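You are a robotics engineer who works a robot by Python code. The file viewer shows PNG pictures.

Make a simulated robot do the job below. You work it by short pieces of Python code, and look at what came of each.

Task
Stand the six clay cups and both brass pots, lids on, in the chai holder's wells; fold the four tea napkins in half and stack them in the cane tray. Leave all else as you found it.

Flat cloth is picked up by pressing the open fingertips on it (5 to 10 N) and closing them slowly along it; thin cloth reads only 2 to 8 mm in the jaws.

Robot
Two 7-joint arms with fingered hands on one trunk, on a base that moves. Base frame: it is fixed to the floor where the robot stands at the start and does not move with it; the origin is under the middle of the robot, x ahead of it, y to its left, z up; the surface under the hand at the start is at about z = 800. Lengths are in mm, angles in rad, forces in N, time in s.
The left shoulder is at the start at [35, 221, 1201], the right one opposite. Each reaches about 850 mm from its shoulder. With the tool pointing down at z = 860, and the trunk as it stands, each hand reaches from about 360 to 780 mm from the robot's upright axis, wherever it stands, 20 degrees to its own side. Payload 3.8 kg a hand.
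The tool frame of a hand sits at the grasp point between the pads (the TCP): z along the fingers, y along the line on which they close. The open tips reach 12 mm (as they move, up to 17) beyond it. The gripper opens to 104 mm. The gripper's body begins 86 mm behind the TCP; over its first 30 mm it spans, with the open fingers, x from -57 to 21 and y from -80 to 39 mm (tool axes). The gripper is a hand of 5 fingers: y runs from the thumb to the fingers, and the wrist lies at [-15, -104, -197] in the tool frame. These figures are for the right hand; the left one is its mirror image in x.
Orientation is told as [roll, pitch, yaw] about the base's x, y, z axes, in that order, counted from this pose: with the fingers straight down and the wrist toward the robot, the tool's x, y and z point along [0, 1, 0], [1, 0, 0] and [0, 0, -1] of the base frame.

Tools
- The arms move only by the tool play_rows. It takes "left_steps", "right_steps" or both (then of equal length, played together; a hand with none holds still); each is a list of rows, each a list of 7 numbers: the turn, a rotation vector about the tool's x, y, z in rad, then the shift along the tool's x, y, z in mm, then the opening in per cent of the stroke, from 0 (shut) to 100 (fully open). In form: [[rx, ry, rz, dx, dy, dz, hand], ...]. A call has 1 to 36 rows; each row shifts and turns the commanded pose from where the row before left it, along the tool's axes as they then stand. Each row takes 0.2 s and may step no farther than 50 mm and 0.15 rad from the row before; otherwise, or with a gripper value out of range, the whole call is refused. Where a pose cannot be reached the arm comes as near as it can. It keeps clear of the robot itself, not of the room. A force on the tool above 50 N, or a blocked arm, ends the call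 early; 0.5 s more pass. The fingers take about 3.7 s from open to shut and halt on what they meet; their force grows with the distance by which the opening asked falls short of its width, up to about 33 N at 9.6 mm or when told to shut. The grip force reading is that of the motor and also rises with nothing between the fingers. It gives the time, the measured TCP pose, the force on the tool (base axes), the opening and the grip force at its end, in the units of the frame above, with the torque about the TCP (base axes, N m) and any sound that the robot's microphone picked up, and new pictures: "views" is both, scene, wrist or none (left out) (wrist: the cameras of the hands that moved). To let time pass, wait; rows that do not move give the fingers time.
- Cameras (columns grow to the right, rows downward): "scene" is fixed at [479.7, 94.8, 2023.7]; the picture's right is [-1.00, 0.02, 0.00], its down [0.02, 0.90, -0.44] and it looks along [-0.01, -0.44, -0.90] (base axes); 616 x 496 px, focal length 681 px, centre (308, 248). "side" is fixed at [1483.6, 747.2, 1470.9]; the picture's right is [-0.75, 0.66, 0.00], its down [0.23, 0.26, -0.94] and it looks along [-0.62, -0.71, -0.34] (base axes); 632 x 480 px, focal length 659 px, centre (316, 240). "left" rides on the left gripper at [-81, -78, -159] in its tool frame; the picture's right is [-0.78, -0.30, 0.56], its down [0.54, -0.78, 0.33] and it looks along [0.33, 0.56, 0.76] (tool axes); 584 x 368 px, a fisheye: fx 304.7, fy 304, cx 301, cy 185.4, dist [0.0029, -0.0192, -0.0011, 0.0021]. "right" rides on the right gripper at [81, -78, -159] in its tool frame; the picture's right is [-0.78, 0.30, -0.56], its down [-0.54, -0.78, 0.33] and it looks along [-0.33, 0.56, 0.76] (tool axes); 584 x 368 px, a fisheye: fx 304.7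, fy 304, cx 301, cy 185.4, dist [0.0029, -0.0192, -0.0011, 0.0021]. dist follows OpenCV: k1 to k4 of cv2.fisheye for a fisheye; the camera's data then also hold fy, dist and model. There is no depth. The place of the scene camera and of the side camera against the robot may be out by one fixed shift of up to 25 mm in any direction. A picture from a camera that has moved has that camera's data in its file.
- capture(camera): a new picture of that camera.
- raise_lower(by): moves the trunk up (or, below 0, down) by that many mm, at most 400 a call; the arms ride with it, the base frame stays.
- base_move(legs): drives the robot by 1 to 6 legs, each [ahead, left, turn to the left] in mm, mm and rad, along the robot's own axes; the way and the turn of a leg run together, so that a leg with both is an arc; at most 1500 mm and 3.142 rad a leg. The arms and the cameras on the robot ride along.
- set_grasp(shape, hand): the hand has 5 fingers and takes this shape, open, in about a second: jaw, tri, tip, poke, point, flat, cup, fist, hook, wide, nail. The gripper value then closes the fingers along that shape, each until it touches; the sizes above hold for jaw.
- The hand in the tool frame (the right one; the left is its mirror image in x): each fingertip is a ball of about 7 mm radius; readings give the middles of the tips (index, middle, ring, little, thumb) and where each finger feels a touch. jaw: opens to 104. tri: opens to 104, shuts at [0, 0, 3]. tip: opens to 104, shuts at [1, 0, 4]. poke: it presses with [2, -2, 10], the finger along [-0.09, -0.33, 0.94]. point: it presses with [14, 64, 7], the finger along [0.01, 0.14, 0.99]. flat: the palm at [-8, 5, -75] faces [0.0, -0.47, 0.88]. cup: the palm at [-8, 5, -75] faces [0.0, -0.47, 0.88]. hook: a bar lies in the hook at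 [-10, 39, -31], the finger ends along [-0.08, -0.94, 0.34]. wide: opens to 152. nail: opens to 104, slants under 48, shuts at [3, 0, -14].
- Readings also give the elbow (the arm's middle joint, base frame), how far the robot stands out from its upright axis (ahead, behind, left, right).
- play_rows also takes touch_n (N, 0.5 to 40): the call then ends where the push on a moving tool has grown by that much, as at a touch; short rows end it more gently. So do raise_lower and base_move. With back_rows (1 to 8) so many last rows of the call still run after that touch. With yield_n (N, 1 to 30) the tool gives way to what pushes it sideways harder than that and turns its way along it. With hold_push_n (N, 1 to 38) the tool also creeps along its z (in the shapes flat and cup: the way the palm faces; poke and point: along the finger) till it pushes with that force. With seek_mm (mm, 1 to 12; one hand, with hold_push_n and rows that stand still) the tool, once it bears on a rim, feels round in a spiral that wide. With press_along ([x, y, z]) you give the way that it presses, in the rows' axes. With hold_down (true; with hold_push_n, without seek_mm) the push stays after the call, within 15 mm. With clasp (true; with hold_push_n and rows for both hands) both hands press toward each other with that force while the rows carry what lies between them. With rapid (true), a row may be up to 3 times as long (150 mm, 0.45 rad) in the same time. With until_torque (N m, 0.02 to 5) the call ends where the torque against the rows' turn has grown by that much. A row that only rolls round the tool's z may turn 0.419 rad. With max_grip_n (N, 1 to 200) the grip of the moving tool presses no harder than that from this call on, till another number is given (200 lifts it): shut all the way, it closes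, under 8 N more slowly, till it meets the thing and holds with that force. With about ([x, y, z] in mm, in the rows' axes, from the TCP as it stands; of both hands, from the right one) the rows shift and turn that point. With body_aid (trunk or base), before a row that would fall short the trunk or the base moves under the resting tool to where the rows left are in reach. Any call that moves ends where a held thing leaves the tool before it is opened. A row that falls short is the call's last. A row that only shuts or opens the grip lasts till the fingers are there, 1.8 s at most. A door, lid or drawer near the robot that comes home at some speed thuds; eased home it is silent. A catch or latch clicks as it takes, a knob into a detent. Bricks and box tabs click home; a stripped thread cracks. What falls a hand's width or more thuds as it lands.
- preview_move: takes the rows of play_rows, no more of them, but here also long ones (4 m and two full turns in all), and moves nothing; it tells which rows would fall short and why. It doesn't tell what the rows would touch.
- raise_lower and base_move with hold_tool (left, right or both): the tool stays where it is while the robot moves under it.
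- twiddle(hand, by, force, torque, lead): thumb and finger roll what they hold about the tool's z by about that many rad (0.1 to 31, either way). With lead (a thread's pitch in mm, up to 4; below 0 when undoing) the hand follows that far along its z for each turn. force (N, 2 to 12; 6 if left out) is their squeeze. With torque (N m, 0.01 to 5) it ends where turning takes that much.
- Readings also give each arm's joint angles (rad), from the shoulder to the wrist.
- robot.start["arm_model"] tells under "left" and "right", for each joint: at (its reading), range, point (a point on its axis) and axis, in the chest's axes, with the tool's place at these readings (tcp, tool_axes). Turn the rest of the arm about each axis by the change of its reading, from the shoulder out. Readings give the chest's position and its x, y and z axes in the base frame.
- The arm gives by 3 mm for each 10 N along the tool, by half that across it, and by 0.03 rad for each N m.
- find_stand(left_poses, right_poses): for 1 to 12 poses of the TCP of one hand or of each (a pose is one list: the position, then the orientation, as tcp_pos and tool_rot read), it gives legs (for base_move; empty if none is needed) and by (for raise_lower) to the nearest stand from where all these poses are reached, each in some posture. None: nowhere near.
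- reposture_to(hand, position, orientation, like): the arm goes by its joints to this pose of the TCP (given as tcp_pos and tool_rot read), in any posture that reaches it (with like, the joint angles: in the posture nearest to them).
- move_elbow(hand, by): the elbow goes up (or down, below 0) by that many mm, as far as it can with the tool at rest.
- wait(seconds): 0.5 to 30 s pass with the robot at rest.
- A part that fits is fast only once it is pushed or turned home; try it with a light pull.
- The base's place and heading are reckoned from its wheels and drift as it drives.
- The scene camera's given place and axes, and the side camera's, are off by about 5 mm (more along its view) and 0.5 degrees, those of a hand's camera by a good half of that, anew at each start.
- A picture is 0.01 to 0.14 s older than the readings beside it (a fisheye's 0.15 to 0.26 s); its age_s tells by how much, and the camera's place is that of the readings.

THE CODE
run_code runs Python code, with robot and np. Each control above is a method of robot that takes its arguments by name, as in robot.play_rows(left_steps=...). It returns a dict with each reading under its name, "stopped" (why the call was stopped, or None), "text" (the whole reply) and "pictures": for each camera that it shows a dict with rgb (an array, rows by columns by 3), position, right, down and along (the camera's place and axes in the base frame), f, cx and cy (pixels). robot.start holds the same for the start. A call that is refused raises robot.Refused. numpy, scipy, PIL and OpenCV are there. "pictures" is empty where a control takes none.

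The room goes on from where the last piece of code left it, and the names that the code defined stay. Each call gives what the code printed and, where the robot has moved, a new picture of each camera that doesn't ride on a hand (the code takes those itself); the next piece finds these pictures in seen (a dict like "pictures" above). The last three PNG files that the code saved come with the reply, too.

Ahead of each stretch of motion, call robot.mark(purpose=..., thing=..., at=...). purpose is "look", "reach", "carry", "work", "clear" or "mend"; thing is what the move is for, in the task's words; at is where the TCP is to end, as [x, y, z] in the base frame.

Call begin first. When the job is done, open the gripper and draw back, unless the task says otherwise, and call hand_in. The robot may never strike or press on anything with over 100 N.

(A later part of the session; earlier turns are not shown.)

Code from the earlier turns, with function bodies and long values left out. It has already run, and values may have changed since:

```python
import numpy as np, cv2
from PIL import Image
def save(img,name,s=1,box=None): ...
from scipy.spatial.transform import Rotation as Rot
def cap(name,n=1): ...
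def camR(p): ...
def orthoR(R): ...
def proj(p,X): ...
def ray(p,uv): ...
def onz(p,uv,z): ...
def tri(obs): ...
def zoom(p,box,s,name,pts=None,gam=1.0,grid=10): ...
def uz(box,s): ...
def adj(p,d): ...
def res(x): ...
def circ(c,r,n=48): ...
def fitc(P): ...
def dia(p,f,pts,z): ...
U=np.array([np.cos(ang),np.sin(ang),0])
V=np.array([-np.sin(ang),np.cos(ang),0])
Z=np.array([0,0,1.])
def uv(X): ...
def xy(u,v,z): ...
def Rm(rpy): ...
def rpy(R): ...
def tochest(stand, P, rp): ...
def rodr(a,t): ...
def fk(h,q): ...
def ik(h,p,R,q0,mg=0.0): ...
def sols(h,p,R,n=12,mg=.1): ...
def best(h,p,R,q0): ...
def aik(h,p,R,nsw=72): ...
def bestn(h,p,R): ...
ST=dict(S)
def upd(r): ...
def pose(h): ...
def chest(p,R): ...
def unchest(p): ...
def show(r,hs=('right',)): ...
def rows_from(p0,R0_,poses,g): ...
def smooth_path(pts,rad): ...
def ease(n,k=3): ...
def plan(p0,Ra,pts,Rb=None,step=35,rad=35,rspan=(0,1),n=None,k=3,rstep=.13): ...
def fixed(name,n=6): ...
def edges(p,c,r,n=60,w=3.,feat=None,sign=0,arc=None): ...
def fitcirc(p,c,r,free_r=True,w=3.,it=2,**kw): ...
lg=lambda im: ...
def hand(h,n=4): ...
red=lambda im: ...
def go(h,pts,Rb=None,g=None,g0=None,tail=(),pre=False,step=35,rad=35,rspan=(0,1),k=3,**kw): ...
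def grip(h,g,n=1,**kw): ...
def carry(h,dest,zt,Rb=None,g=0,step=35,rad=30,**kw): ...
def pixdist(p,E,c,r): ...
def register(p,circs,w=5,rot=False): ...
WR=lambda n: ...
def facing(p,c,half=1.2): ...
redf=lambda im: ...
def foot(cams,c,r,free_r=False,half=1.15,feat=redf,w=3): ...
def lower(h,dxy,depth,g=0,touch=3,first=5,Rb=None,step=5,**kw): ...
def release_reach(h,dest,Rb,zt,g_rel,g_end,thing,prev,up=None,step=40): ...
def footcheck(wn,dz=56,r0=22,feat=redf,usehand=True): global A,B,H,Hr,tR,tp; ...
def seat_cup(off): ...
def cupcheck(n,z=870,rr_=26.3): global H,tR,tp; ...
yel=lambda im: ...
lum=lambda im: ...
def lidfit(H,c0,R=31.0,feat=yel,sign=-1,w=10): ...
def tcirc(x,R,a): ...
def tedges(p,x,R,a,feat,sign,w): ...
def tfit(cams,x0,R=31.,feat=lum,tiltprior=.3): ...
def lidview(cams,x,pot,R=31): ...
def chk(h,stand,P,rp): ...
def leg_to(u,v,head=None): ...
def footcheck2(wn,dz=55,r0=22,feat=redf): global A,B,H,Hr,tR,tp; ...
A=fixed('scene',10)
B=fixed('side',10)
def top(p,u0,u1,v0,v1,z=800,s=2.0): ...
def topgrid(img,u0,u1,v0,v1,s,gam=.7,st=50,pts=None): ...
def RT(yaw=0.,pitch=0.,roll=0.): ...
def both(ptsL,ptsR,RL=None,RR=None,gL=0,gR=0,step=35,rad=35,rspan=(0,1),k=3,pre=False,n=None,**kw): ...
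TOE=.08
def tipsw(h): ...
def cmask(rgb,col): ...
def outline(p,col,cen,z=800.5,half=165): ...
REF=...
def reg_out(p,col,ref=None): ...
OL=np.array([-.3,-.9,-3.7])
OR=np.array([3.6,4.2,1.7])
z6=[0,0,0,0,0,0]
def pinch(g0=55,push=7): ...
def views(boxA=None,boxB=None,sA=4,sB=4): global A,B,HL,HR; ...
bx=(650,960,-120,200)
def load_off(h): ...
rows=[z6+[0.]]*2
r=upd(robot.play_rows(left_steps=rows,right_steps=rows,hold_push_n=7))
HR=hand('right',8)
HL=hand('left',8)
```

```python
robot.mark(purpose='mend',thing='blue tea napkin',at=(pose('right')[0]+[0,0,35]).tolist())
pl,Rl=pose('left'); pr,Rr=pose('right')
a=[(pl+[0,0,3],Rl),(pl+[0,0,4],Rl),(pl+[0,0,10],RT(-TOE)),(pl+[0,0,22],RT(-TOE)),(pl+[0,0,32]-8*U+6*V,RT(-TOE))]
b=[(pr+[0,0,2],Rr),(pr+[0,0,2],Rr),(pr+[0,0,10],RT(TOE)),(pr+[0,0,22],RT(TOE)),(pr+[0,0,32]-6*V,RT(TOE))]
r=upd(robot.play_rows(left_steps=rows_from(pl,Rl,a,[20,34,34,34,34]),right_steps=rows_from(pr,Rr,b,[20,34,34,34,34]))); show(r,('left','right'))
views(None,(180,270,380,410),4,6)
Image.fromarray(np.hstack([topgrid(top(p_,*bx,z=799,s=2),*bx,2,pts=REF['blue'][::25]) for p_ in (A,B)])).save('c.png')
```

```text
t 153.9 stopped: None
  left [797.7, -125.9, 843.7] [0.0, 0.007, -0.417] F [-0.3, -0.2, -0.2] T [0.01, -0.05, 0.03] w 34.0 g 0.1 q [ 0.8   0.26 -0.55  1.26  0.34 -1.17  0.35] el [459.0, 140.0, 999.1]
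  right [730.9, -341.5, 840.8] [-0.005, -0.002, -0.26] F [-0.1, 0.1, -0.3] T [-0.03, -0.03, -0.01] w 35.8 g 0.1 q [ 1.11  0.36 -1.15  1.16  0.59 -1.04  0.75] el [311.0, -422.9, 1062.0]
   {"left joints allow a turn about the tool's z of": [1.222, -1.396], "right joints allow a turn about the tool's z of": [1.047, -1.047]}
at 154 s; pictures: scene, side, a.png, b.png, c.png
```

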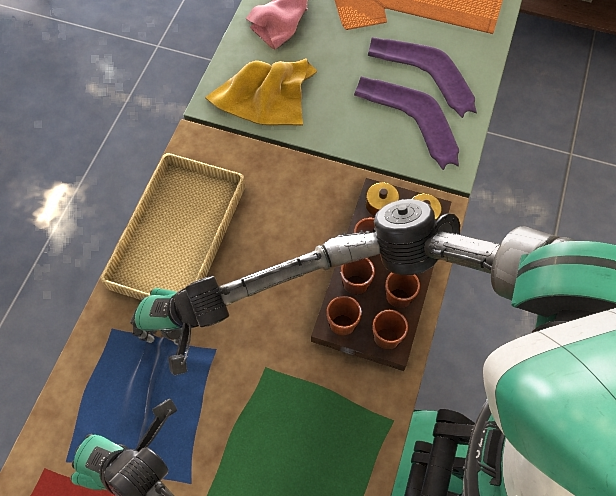

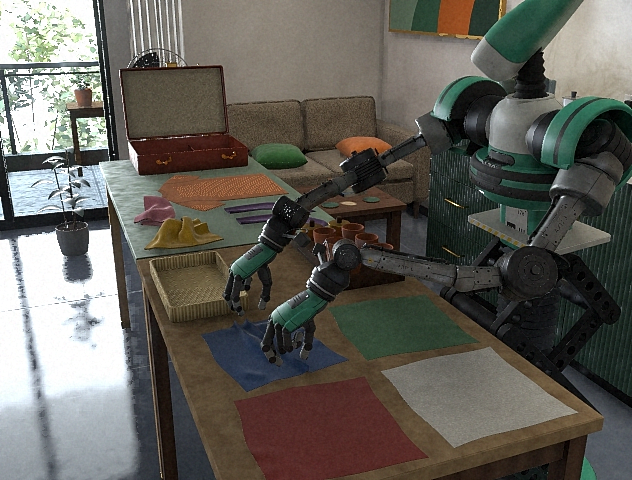

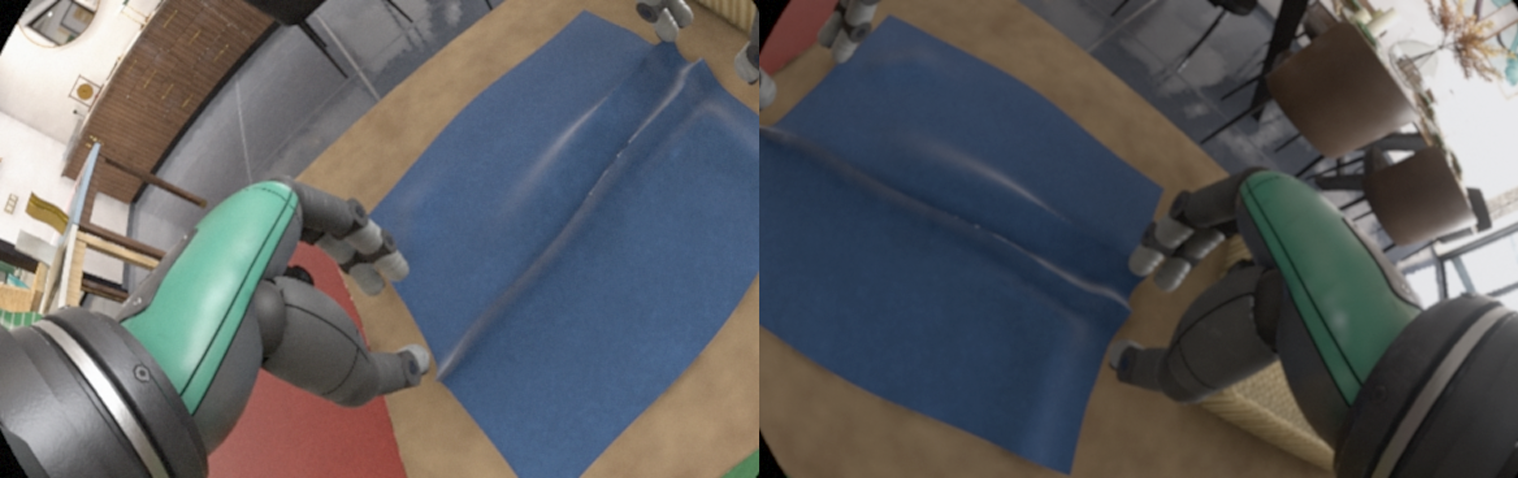

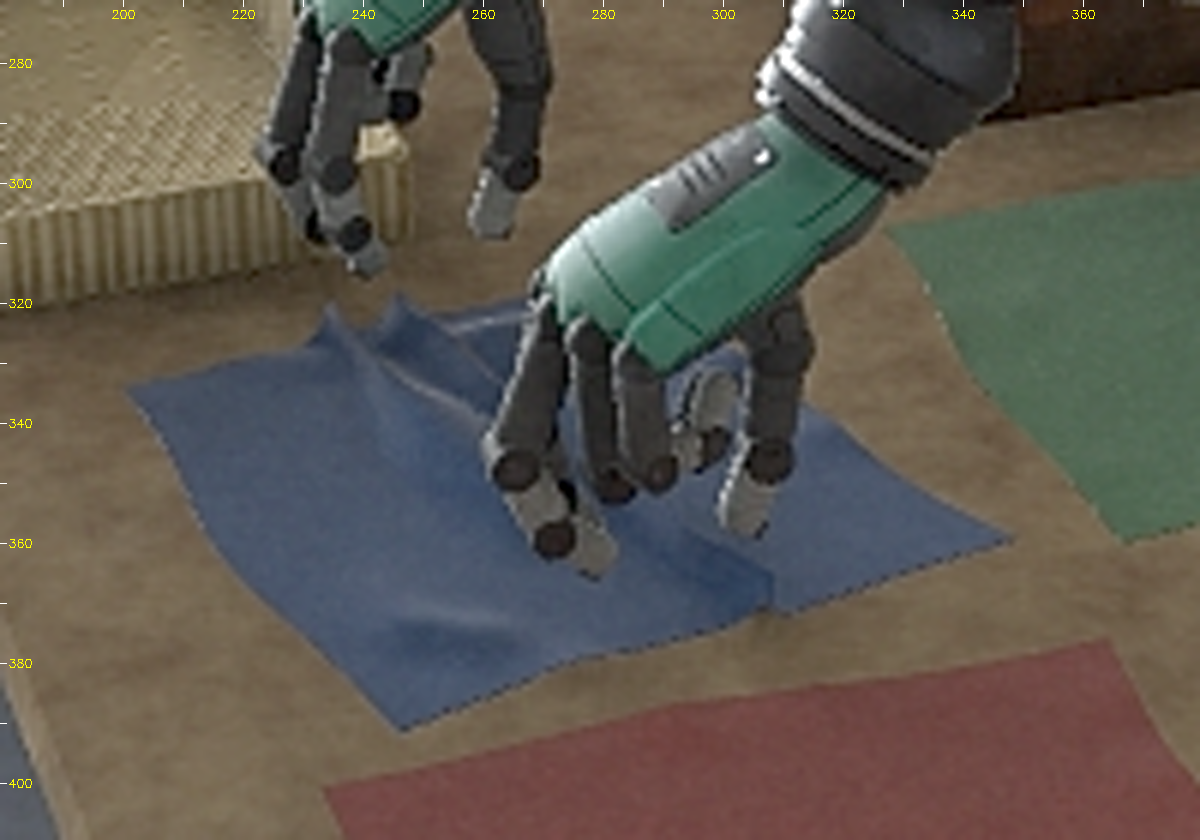

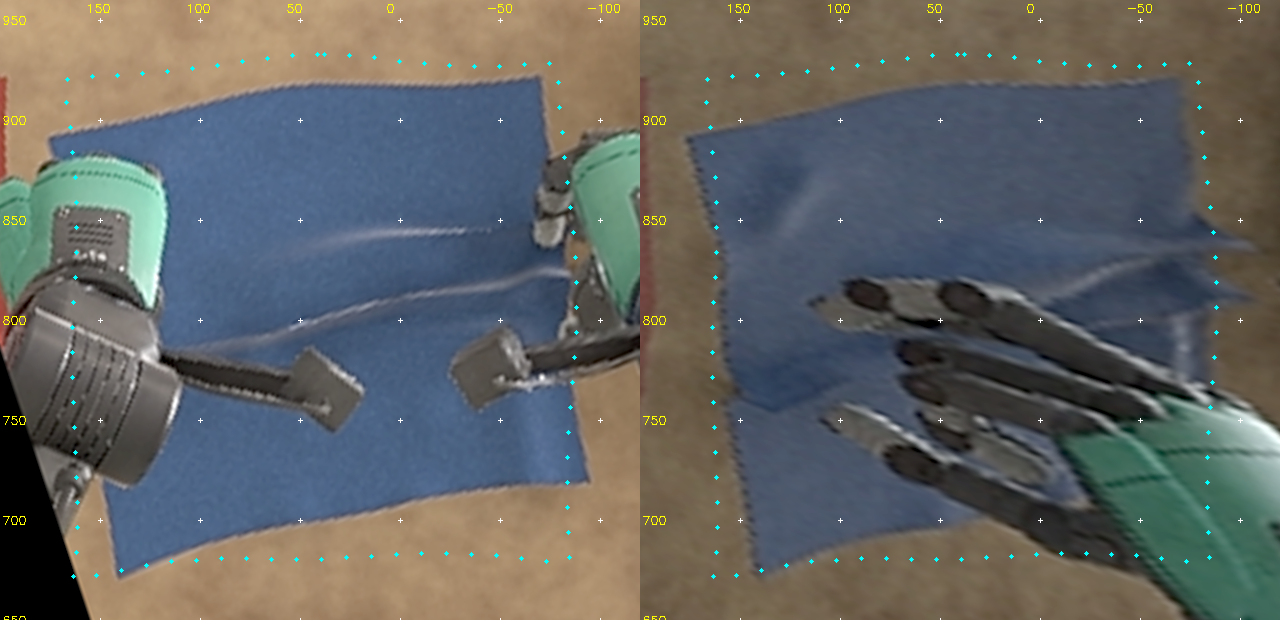

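```python
def onv(p,uvs,v):
    d=ray(p,uvs); t=(v-p['position']@V)/(d@V); return uv(p['position']+d*t[:,None])
HL=hand('left',8); HR=hand('right',8); B=fixed('side',10)
def shifted(p,o): q=dict(p); q['position']=p['position']+o[0]*U+o[1]*V+o[2]*Z; return q
HLs,HRs=shifted(HL,OL),shifted(HR,OR)
def elev(p,v,u0,u1,z0,z1,s=4):
    us=np.arange(u1,u0,-1/s); zs=np.arange(z1,z0,-1/s); UU,ZZ=np.meshgrid(us,zs)
    X=UU[...,None]*U+v*V+ZZ[...,None]*Z
    q=proj(p,X.reshape(-1,3)).reshape(*UU.shape,2).astype(np.float32)
    im=cv2.remap(p['rgb'],q[...,0],q[...,1],cv2.INTER_CUBIC); im=np.ascontiguousarray((255*(im/255.)**.65).astype(np.uint8))
    for u_ in range(u0//20*20+20,u1,20):
        cv2.putText(im,str(u_),(int((u1-u_)*s)-12,12),0,.4,(255,255,0),1)
        for z_ in range(z0//20*20+20,z1,20): cv2.drawMarker(im,(int((u1-u_)*s),int((z1-z_)*s)),(255,255,255),cv2.MARKER_CROSS,5,1)
    for z_ in range(z0//20*20+20,z1,20): cv2.putText(im,str(z_),(2,int((z1-z_)*s)+4),0,.4,(255,255,0),1)
    return im
Image.fromarray(np.vstack([elev(B,-80,660,950,780,840),elev(HLs,-80,660,950,780,840),elev(HRs,156,660,950,780,840),elev(B,156,660,950,780,840)])).save('a.png')
Image.fromarray(np.hstack([topgrid(top(p_,*bx,z=800,s=2),*bx,2) for p_ in (HLs,HRs)])).save('b.png')
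```

```text
at 154 s; pictures: a.png, b.png
```

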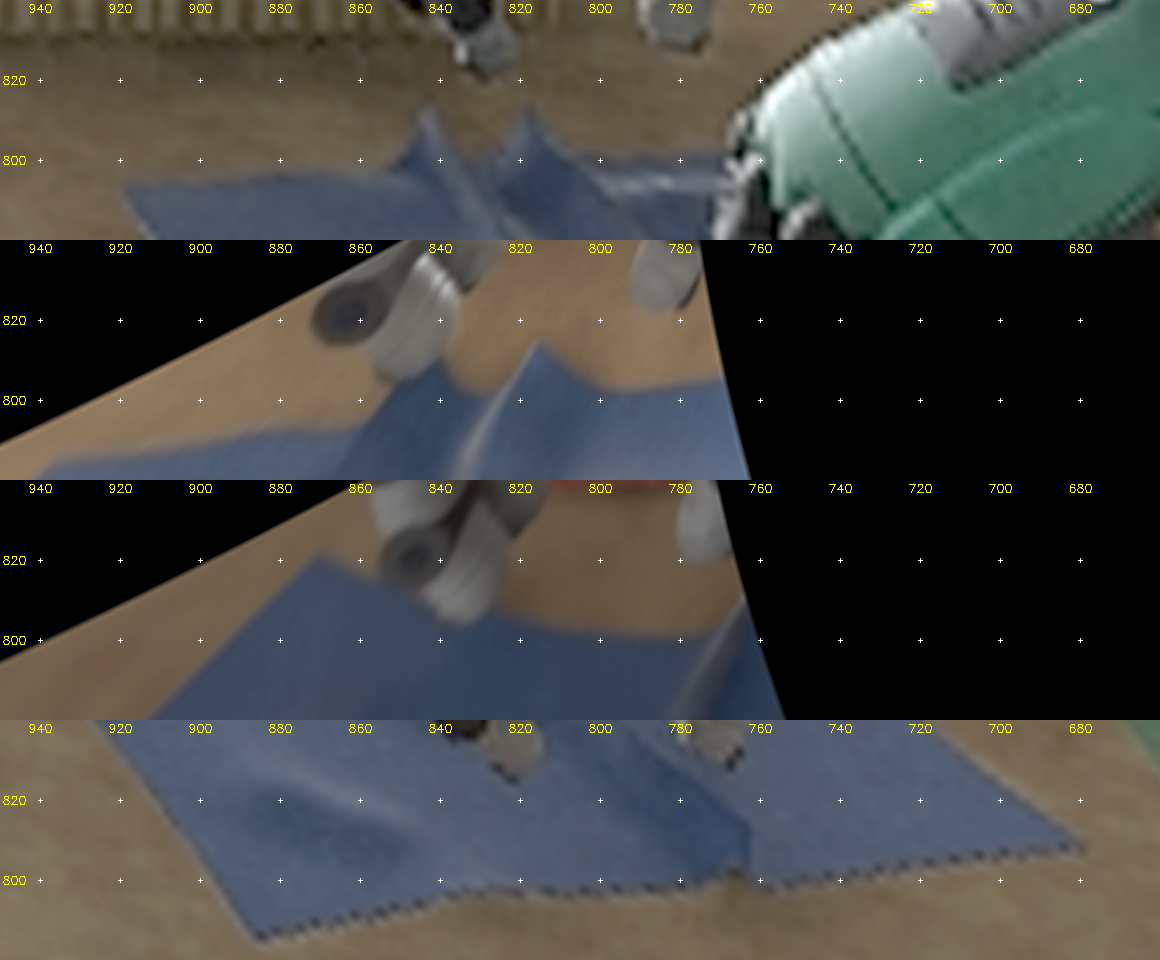

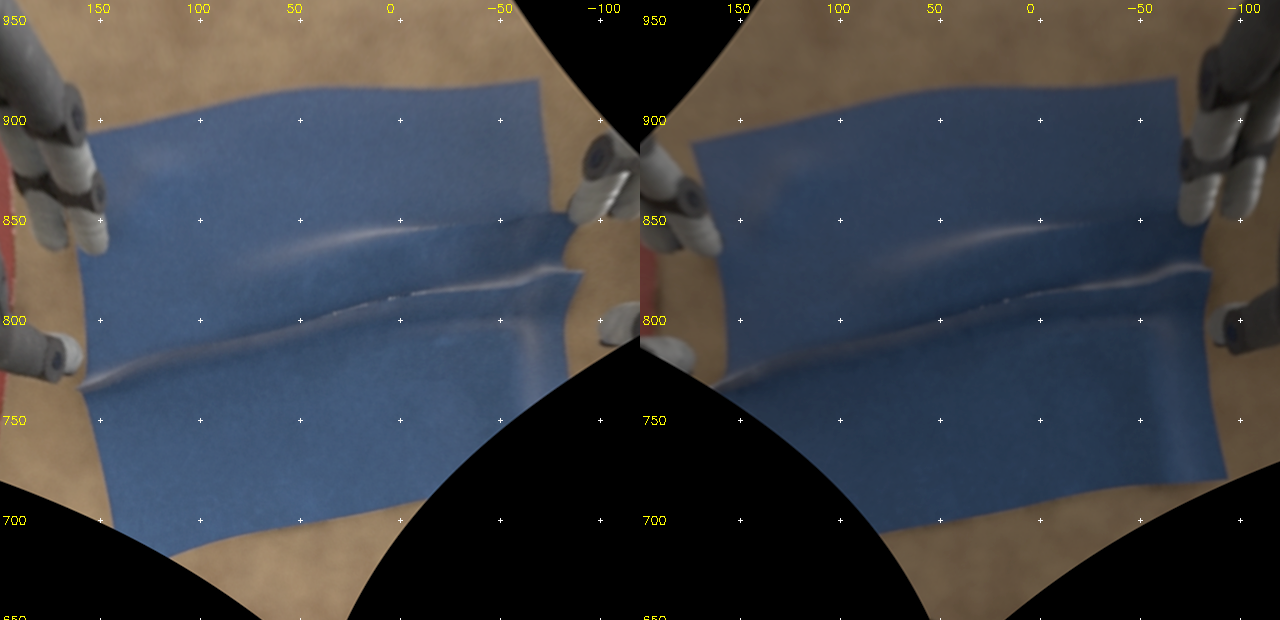

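```python
def Rlev(h,yaw=0.,tilt=.003): return RT(yaw+(-TOE if h=='left' else TOE))@Rot.from_rotvec([tilt,0,0]).as_matrix()
def press(gl,gr,push=8,n=4):
    r=upd(robot.play_rows(left_steps=[z6+[float(gl)]]*n,right_steps=[z6+[float(gr)]]*n,hold_push_n=push)); show(r,('left','right'))
    print('load centres',load_off('left'),load_off('right')); return r
tl=xy(*(np.array([767,137,814.5])-OL)); tr=xy(*(np.array([826,-64,814.5])-OR))
robot.mark(purpose='mend',thing='blue tea napkin',at=tr.tolist())
r=both([tl+[0,0,22],tl],[tr+[0,0,22],tr],Rlev('left'),Rlev('right'),34,46,step=12,k=2,rad=12)
T0={h:np.array(ST[h+'_ft_torque']) for h in ('left','right')}
r=press(34,46)
views(None,(180,270,380,410),4,6)
```

```text
t 155.3 stopped: None
  left [769.4, -125.9, 818.2] [0.005, -0.002, -0.426] F [-0.5, 0.2, 0.0] T [-0.03, -0.07, 0.02] w 34.0 g 0.1 q [ 0.7   0.29 -0.56  1.36  0.29 -1.16  0.4 ] el [438.9, 153.1, 980.0]
  right [752.4, -338.3, 813.4] [0.004, 0.004, -0.26] F [-0.5, 0.1, 0.0] T [-0.01, -0.05, -0.01] w 46.5 g 0.1 q [ 1.12  0.24 -1.15  0.93  0.6  -0.93  0.69] el [328.9, -393.1, 1060.9]
   {"left joints allow a turn about the tool's z of": [1.396, -1.571], "right joints allow a turn about the tool's z of": [0.698, -0.698]}
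t 156.6 stopped: None
  left [769.4, -125.8, 815.0] [0.0, -0.005, -0.424] F [0.9, 1.9, 7.2] T [-0.12, -0.08, 0.04] w 35.5 g 0.1 q [ 0.69  0.28 -0.56  1.35  0.29 -1.14  0.4 ] el [438.9, 151.9, 980.0]
  right [752.8, -338.4, 811.1] [0.004, -0.003, -0.26] F [0.3, -0.8, 7.9] T [-0.1, -0.15, -0.01] w 47.8 g 0.1 q [ 1.12  0.23 -1.15  0.91  0.6  -0.92  0.69] el [330.0, -391.2, 1060.1]
   {'left_mean force': [0.35, 0.55, 4.92], 'right_mean force': [0.14, -0.45, 5.53], "left joints allow a turn about the tool's z of": [1.396, -1.571], "right joints allow a turn about the tool's z of": [0.698, -0.698]}
load centres [-11.  17.   0.] [-7. 22.  0.]
at 157 s; pictures: scene, side, a.png, b.png
```

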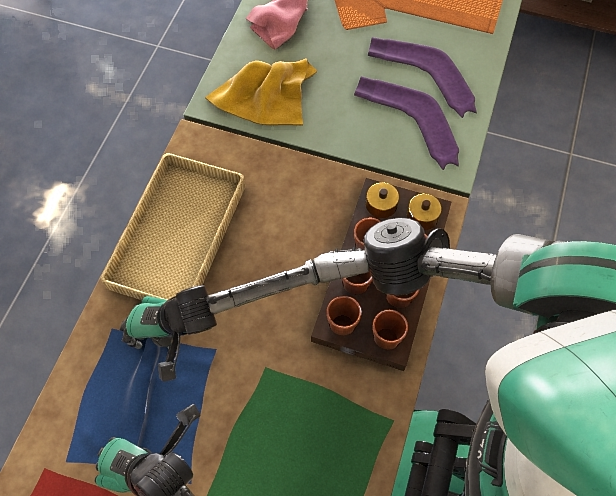

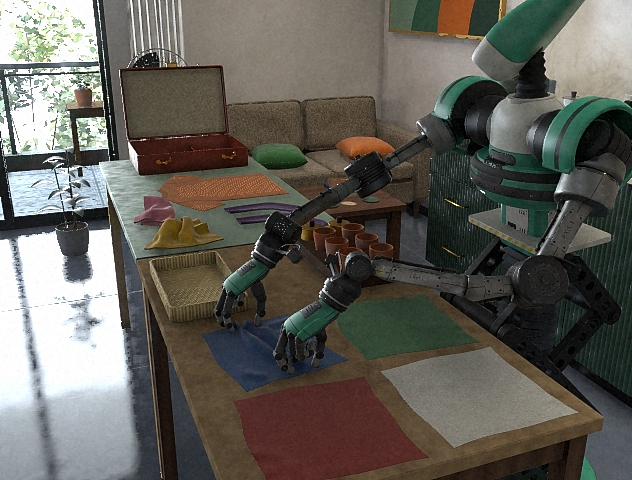

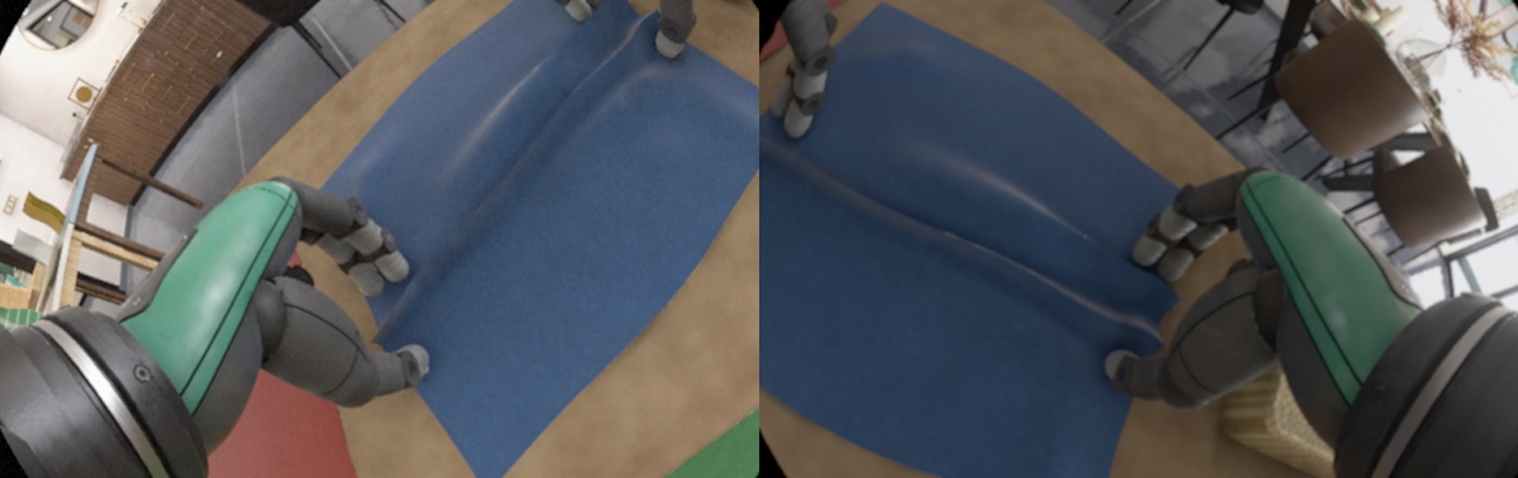

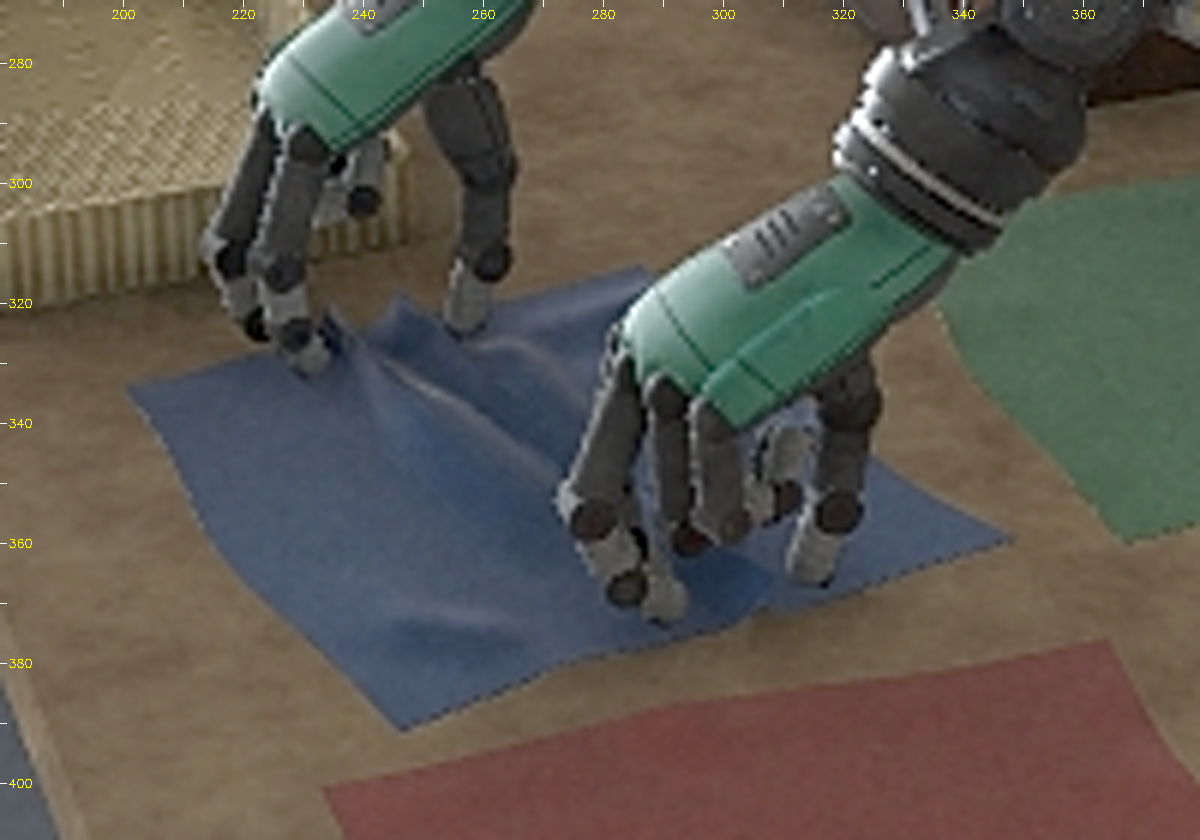

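```python
r=upd(robot.play_rows(left_steps=[[-.001,0,0,0,0,0,34.],z6+[70.],z6+[70.]],right_steps=[[-.003,0,0,0,0,0,46.],z6+[97.],z6+[97.]],hold_push_n=8)); show(r,('left','right')); print(load_off('left'),load_off('right'))
views(None,(180,270,380,410),4,6)
Image.fromarray(np.hstack([topgrid(top(p_,*bx,z=799,s=2),*bx,2,pts=REF['blue'][::25]) for p_ in (A,B)])).save('c.png')
```

```text
t 158.7 stopped: None
  left [770.7, -127.5, 815.0] [-0.002, -0.01, -0.426] F [3.4, -1.9, 8.8] T [0.07, 0.17, 0.02] w 65.5 g 0.0 q [ 0.69  0.28 -0.56  1.34  0.29 -1.13  0.39] el [439.0, 151.0, 980.0]
  right [753.3, -338.1, 810.0] [0.003, -0.011, -0.26] F [-0.4, -0.1, 8.3] T [-0.18, -0.33, -0.01] w 95.0 g 0.0 q [ 1.11  0.23 -1.15  0.92  0.58 -0.91  0.7 ] el [328.9, -391.1, 1058.8]
   {'left_mean force': [2.7, -1.56, 7.84], 'right_mean force': [-0.61, 0.31, 7.92], "left joints allow a turn about the tool's z of": [1.396, -1.571], "right joints allow a turn about the tool's z of": [0.698, -0.698]}
[ -1. -21.  -0.] [-11.  44.   0.]
at 159 s; pictures: scene, side, a.png, b.png, c.png
```

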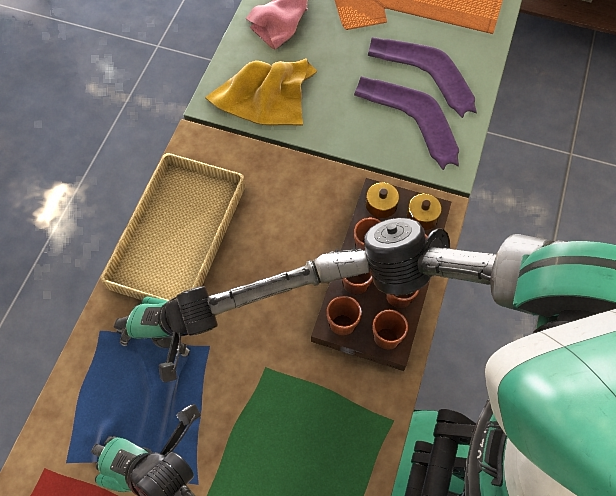

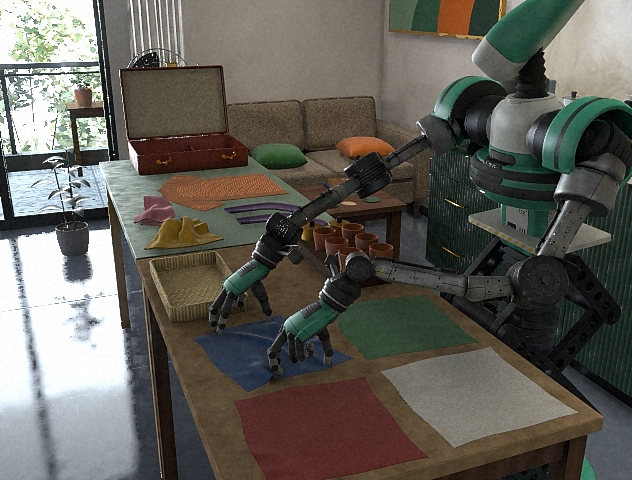

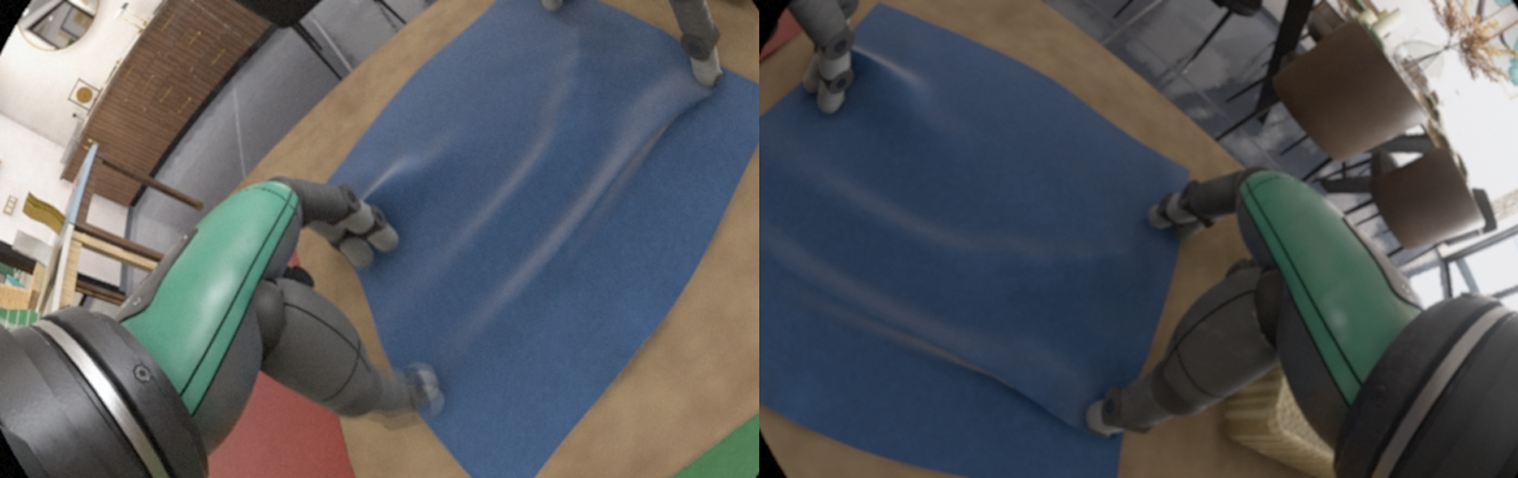

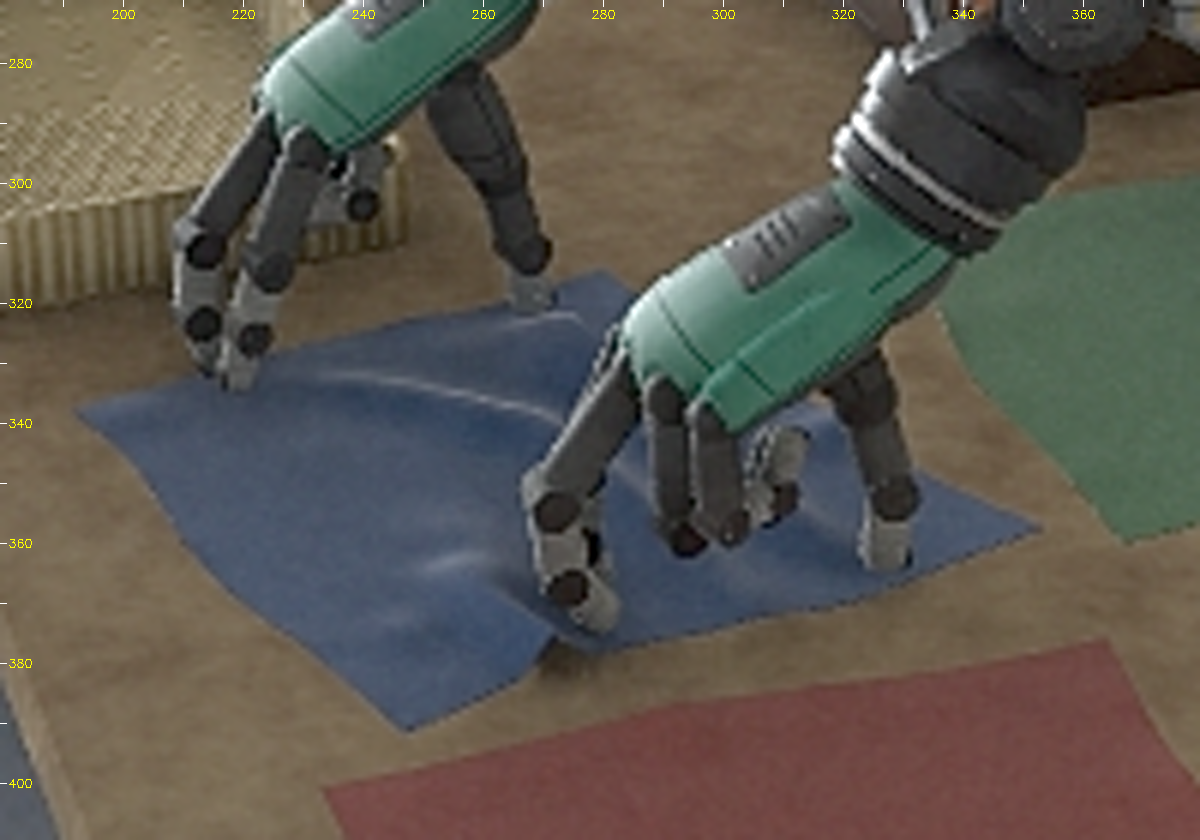

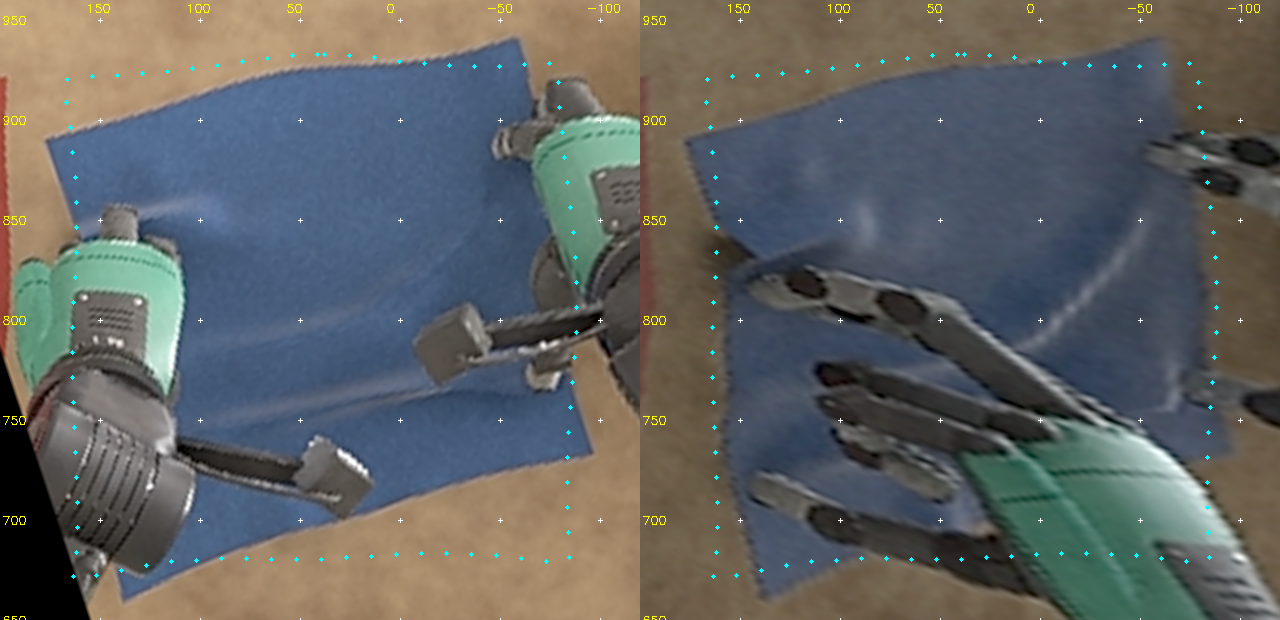

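```python
pl,Rl=pose('left'); pr,Rr=pose('right')
ml=np.array([786,143,836.]); mr=np.array([814,-66,836.])
tl=xy(*(ml-OL)); tr=xy(*(mr-OR))
robot.mark(purpose='mend',thing='blue tea napkin',at=tr.tolist())
RL_=RT(.06)@Rot.from_rotvec([.001,0,0]).as_matrix(); RR_=RT(.2)@Rot.from_rotvec([.001,0,0]).as_matrix()
a=[(pl+[0,0,6],Rl),(pl+[0,0,16],Rl),(pl+[0,0,24],Rl)]; b=[(pr+[0,0,6],Rr),(pr+[0,0,16],Rr),(pr+[0,0,24],Rr)]
a+=plan(a[-1][0],Rl,[tl],RL_,n=3,k=1); b+=plan(b[-1][0],Rr,[tr],RR_,n=3,k=1)
rowsL=rows_from(pl,Rl,a,[68,68,68,25,25,25])+[z6+[25.]]; rowsR=rows_from(pr,Rr,b,[95,95,95,25,25,25])+[z6+[25.]]
r=upd(robot.play_rows(left_steps=rowsL,right_steps=rowsR)); show(r,('left','right'))
views(None,(180,270,380,410),4,6)
HLs,HRs=shifted(HL,OL),shifted(HR,OR)
tp_=np.vstack([uv(tipsw('left')[[0,1,4]])+OL,uv(tipsw('right')[[0,1,4]])+OR])
Image.fromarray(np.vstack([np.hstack([topgrid(top(p_,*bx,z=800,s=2),*bx,2,pts=tp_) for p_ in pp]) for pp in ((HLs,HRs),(A,B))])).save('c.png')
```

```text
t 161.0 stopped: None
  left [788.3, -125.5, 833.0] [0.004, 0.009, -0.277] F [-0.2, 0.0, -0.4] T [-0.03, -0.06, 0.01] w 27.0 g 0.0 q [ 0.76  0.23 -0.55  1.29  0.2  -1.22  0.52] el [449.1, 134.1, 990.0]
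  right [739.8, -337.5, 828.1] [0.0, 0.013, -0.147] F [-0.1, 0.1, -0.2] T [0.0, -0.03, -0.01] w 30.2 g 8.1 q [ 1.11  0.31 -1.13  1.05  0.67 -0.96  0.56] el [317.1, -412.0, 1061.2]
   {"left joints allow a turn about the tool's z of": [1.396, -1.222], "right joints allow a turn about the tool's z of": [1.047, -0.873]}
at 161 s; pictures: scene, side, a.png, b.png, c.png
```

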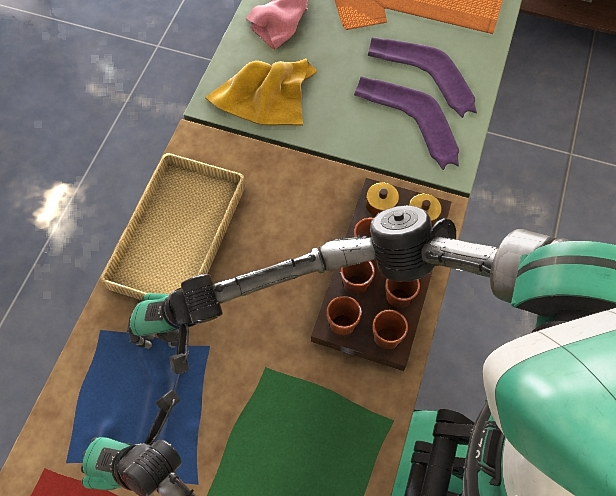

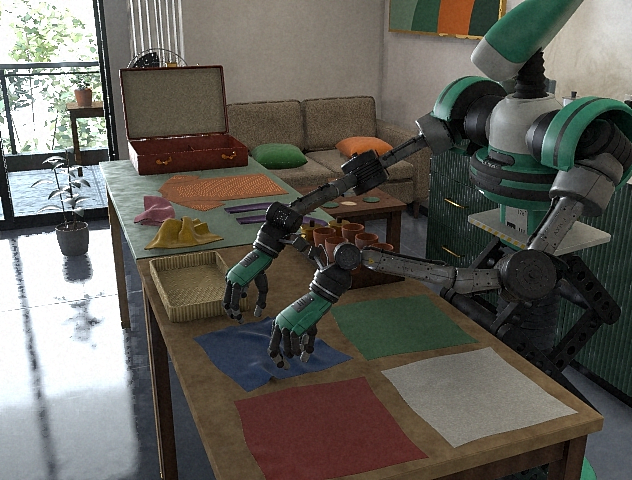

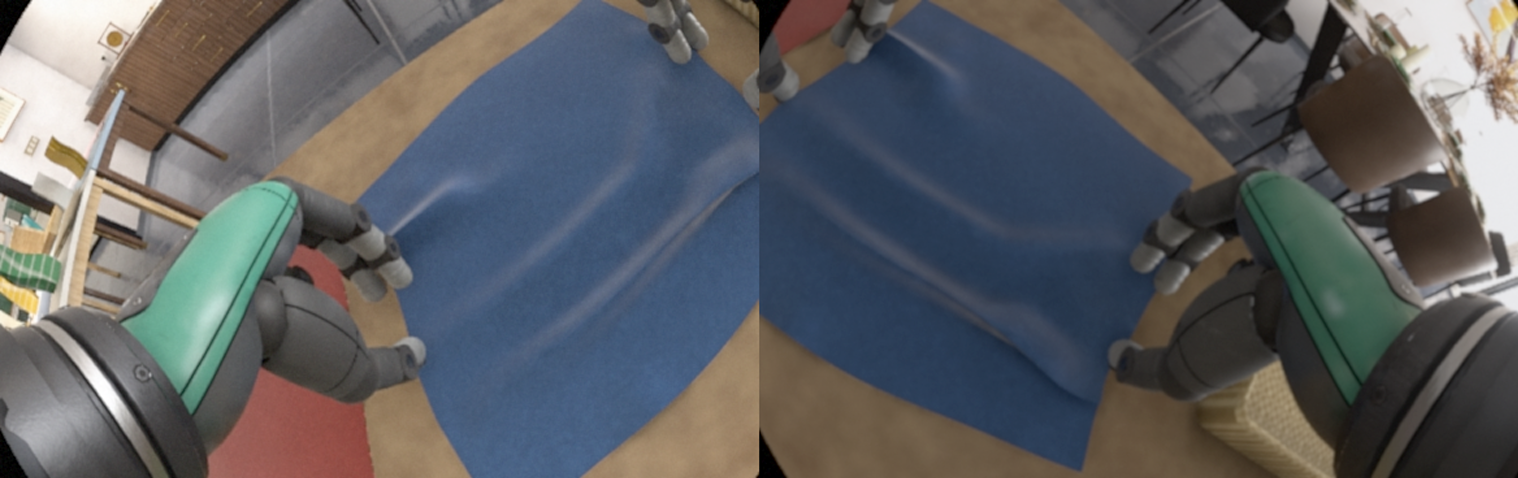

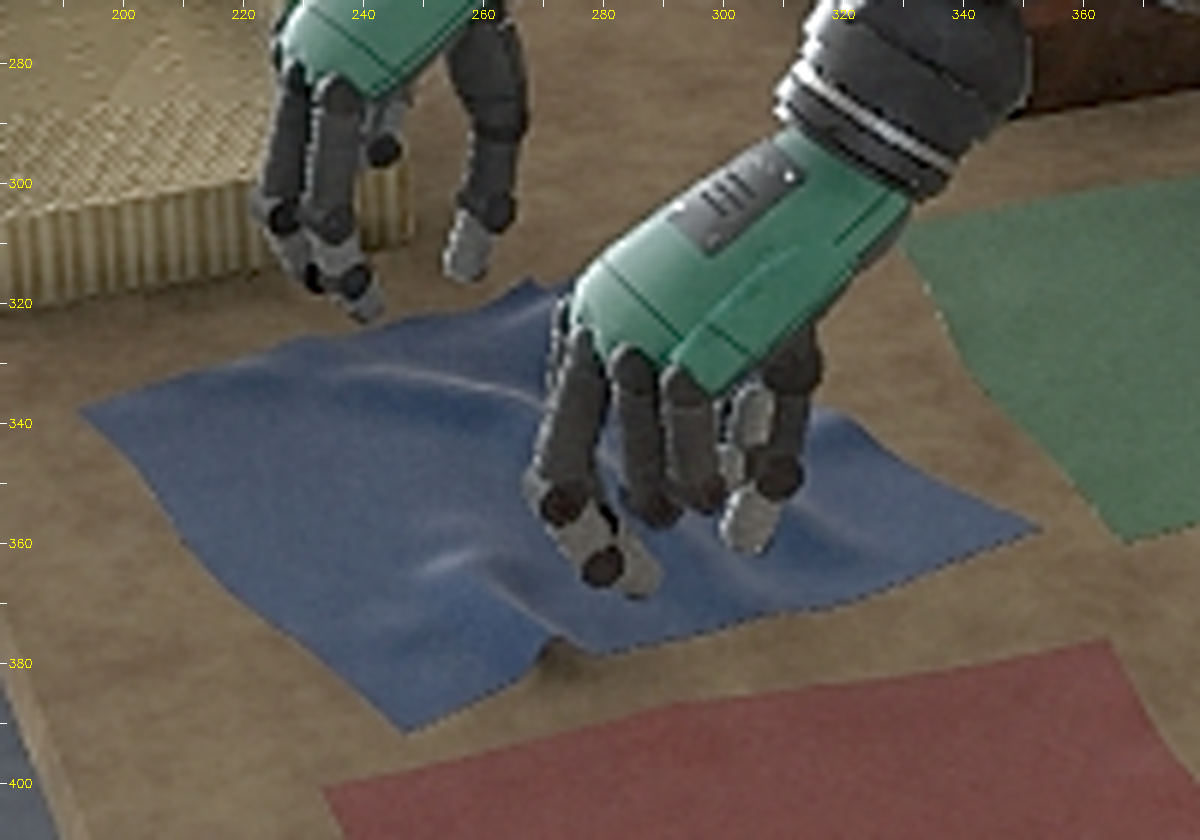

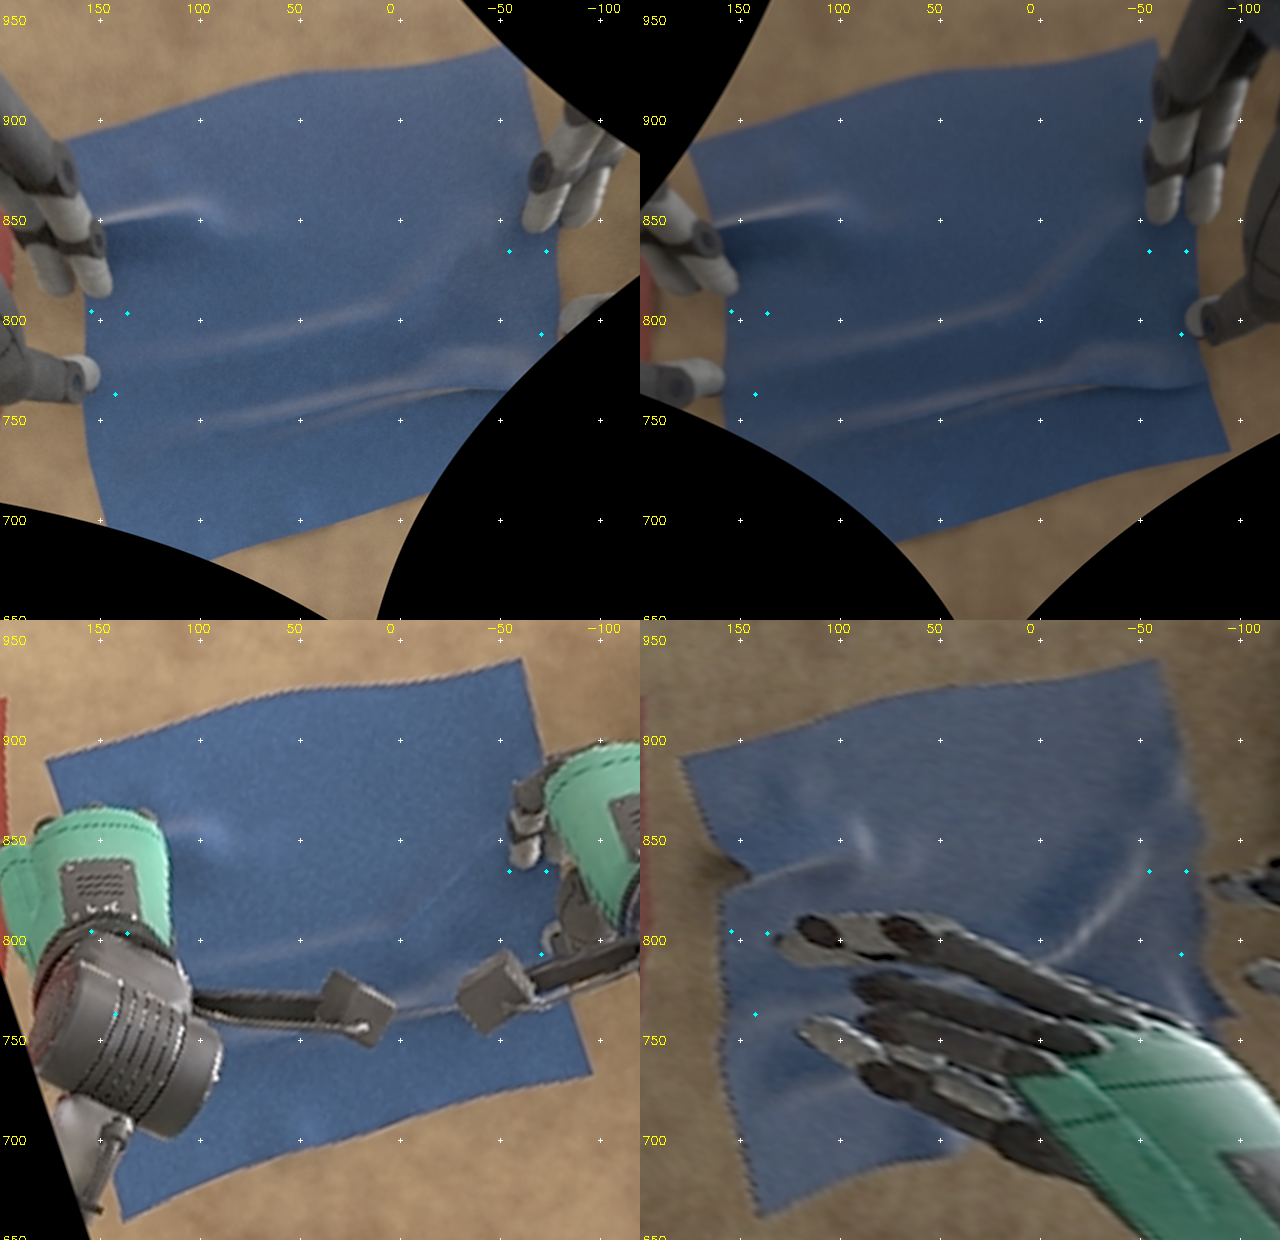

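```python
tl=xy(*(np.array([782.5,143,814.5])-OL)); tr=xy(*(np.array([818.5,-66,814.5])-OR))
r=both([tl],[tr],RT(.06),RT(.2),25,25,step=9,k=2)
def load_off(h):
    p,R=pose(h); F=np.array(ST[h+'_ft_force']); T_=(np.array(ST[h+'_ft_torque'])-T0[h])*1000
    T_=T_-np.cross([0,0,-11.],F)
    r_=np.array([-T_[1],T_[0],0])/F[2]; return (R.T@r_).round(0)[:2]
T0={h:np.array(ST[h+'_ft_torque']) for h in ('left','right')}
r=press(25,25,push=10)
print(r['left_fingertips'],r['right_fingertips'])
```

```text
t 161.9 stopped: None
  left [785.6, -125.9, 818.1] [-0.002, -0.003, -0.286] F [-0.2, -0.2, 0.1] T [0.03, -0.03, 0.02] w 25.8 g 0.0 q [ 0.73  0.24 -0.55  1.28  0.19 -1.17  0.52] el [444.0, 136.0, 983.8]
  right [744.9, -337.4, 813.5] [0.0, 0.004, -0.138] F [-0.3, 0.2, 0.1] T [-0.03, -0.05, 0.0] w 27.2 g 0.0 q [ 1.1   0.28 -1.13  0.99  0.67 -0.9   0.54] el [321.1, -404.0, 1057.8]
   {"left joints allow a turn about the tool's z of": [1.396, -1.222], "right joints allow a turn about the tool's z of": [1.047, -0.698]}
t 163.2 stopped: None
  left [785.4, -126.6, 814.9] [-0.007, -0.01, -0.287] F [-0.6, -0.2, 10.5] T [0.02, 0.01, 0.04] w 27.0 g 0.0 q [ 0.73  0.23 -0.55  1.26  0.19 -1.15  0.52] el [443.1, 135.0, 984.1]
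  right [744.2, -337.0, 811.4] [0.002, -0.002, -0.136] F [-2.0, -0.5, 10.4] T [0.03, -0.07, -0.01] w 23.2 g 2.8 q [ 1.09  0.27 -1.13  0.97  0.67 -0.89  0.53] el [320.8, -401.9, 1056.0]
   {'left_mean force': [-0.21, 0.2, 6.85], 'right_mean force': [-0.73, -0.45, 7.14], "left joints allow a turn about the tool's z of": [1.222, -1.222], "right joints allow a turn about the tool's z of": [1.047, -0.698]}
load centres [-2. -3.] [7. 3.]
[[-8.2, 19.6, 3.7], [9.2, 20.4, 3.9], [25.2, -7.7, -54.9], [36.1, -7.4, -61.8], [0.6, -20.1, 2.7]] [[8.1, 18.3, 3.8], [-8.9, 16.9, 1.7], [-25.0, -6.6, -57.8], [-36.4, -7.5, -64.2], [0.1, -19.4, 3.1]]
at 163 s; pictures: scene, side
```

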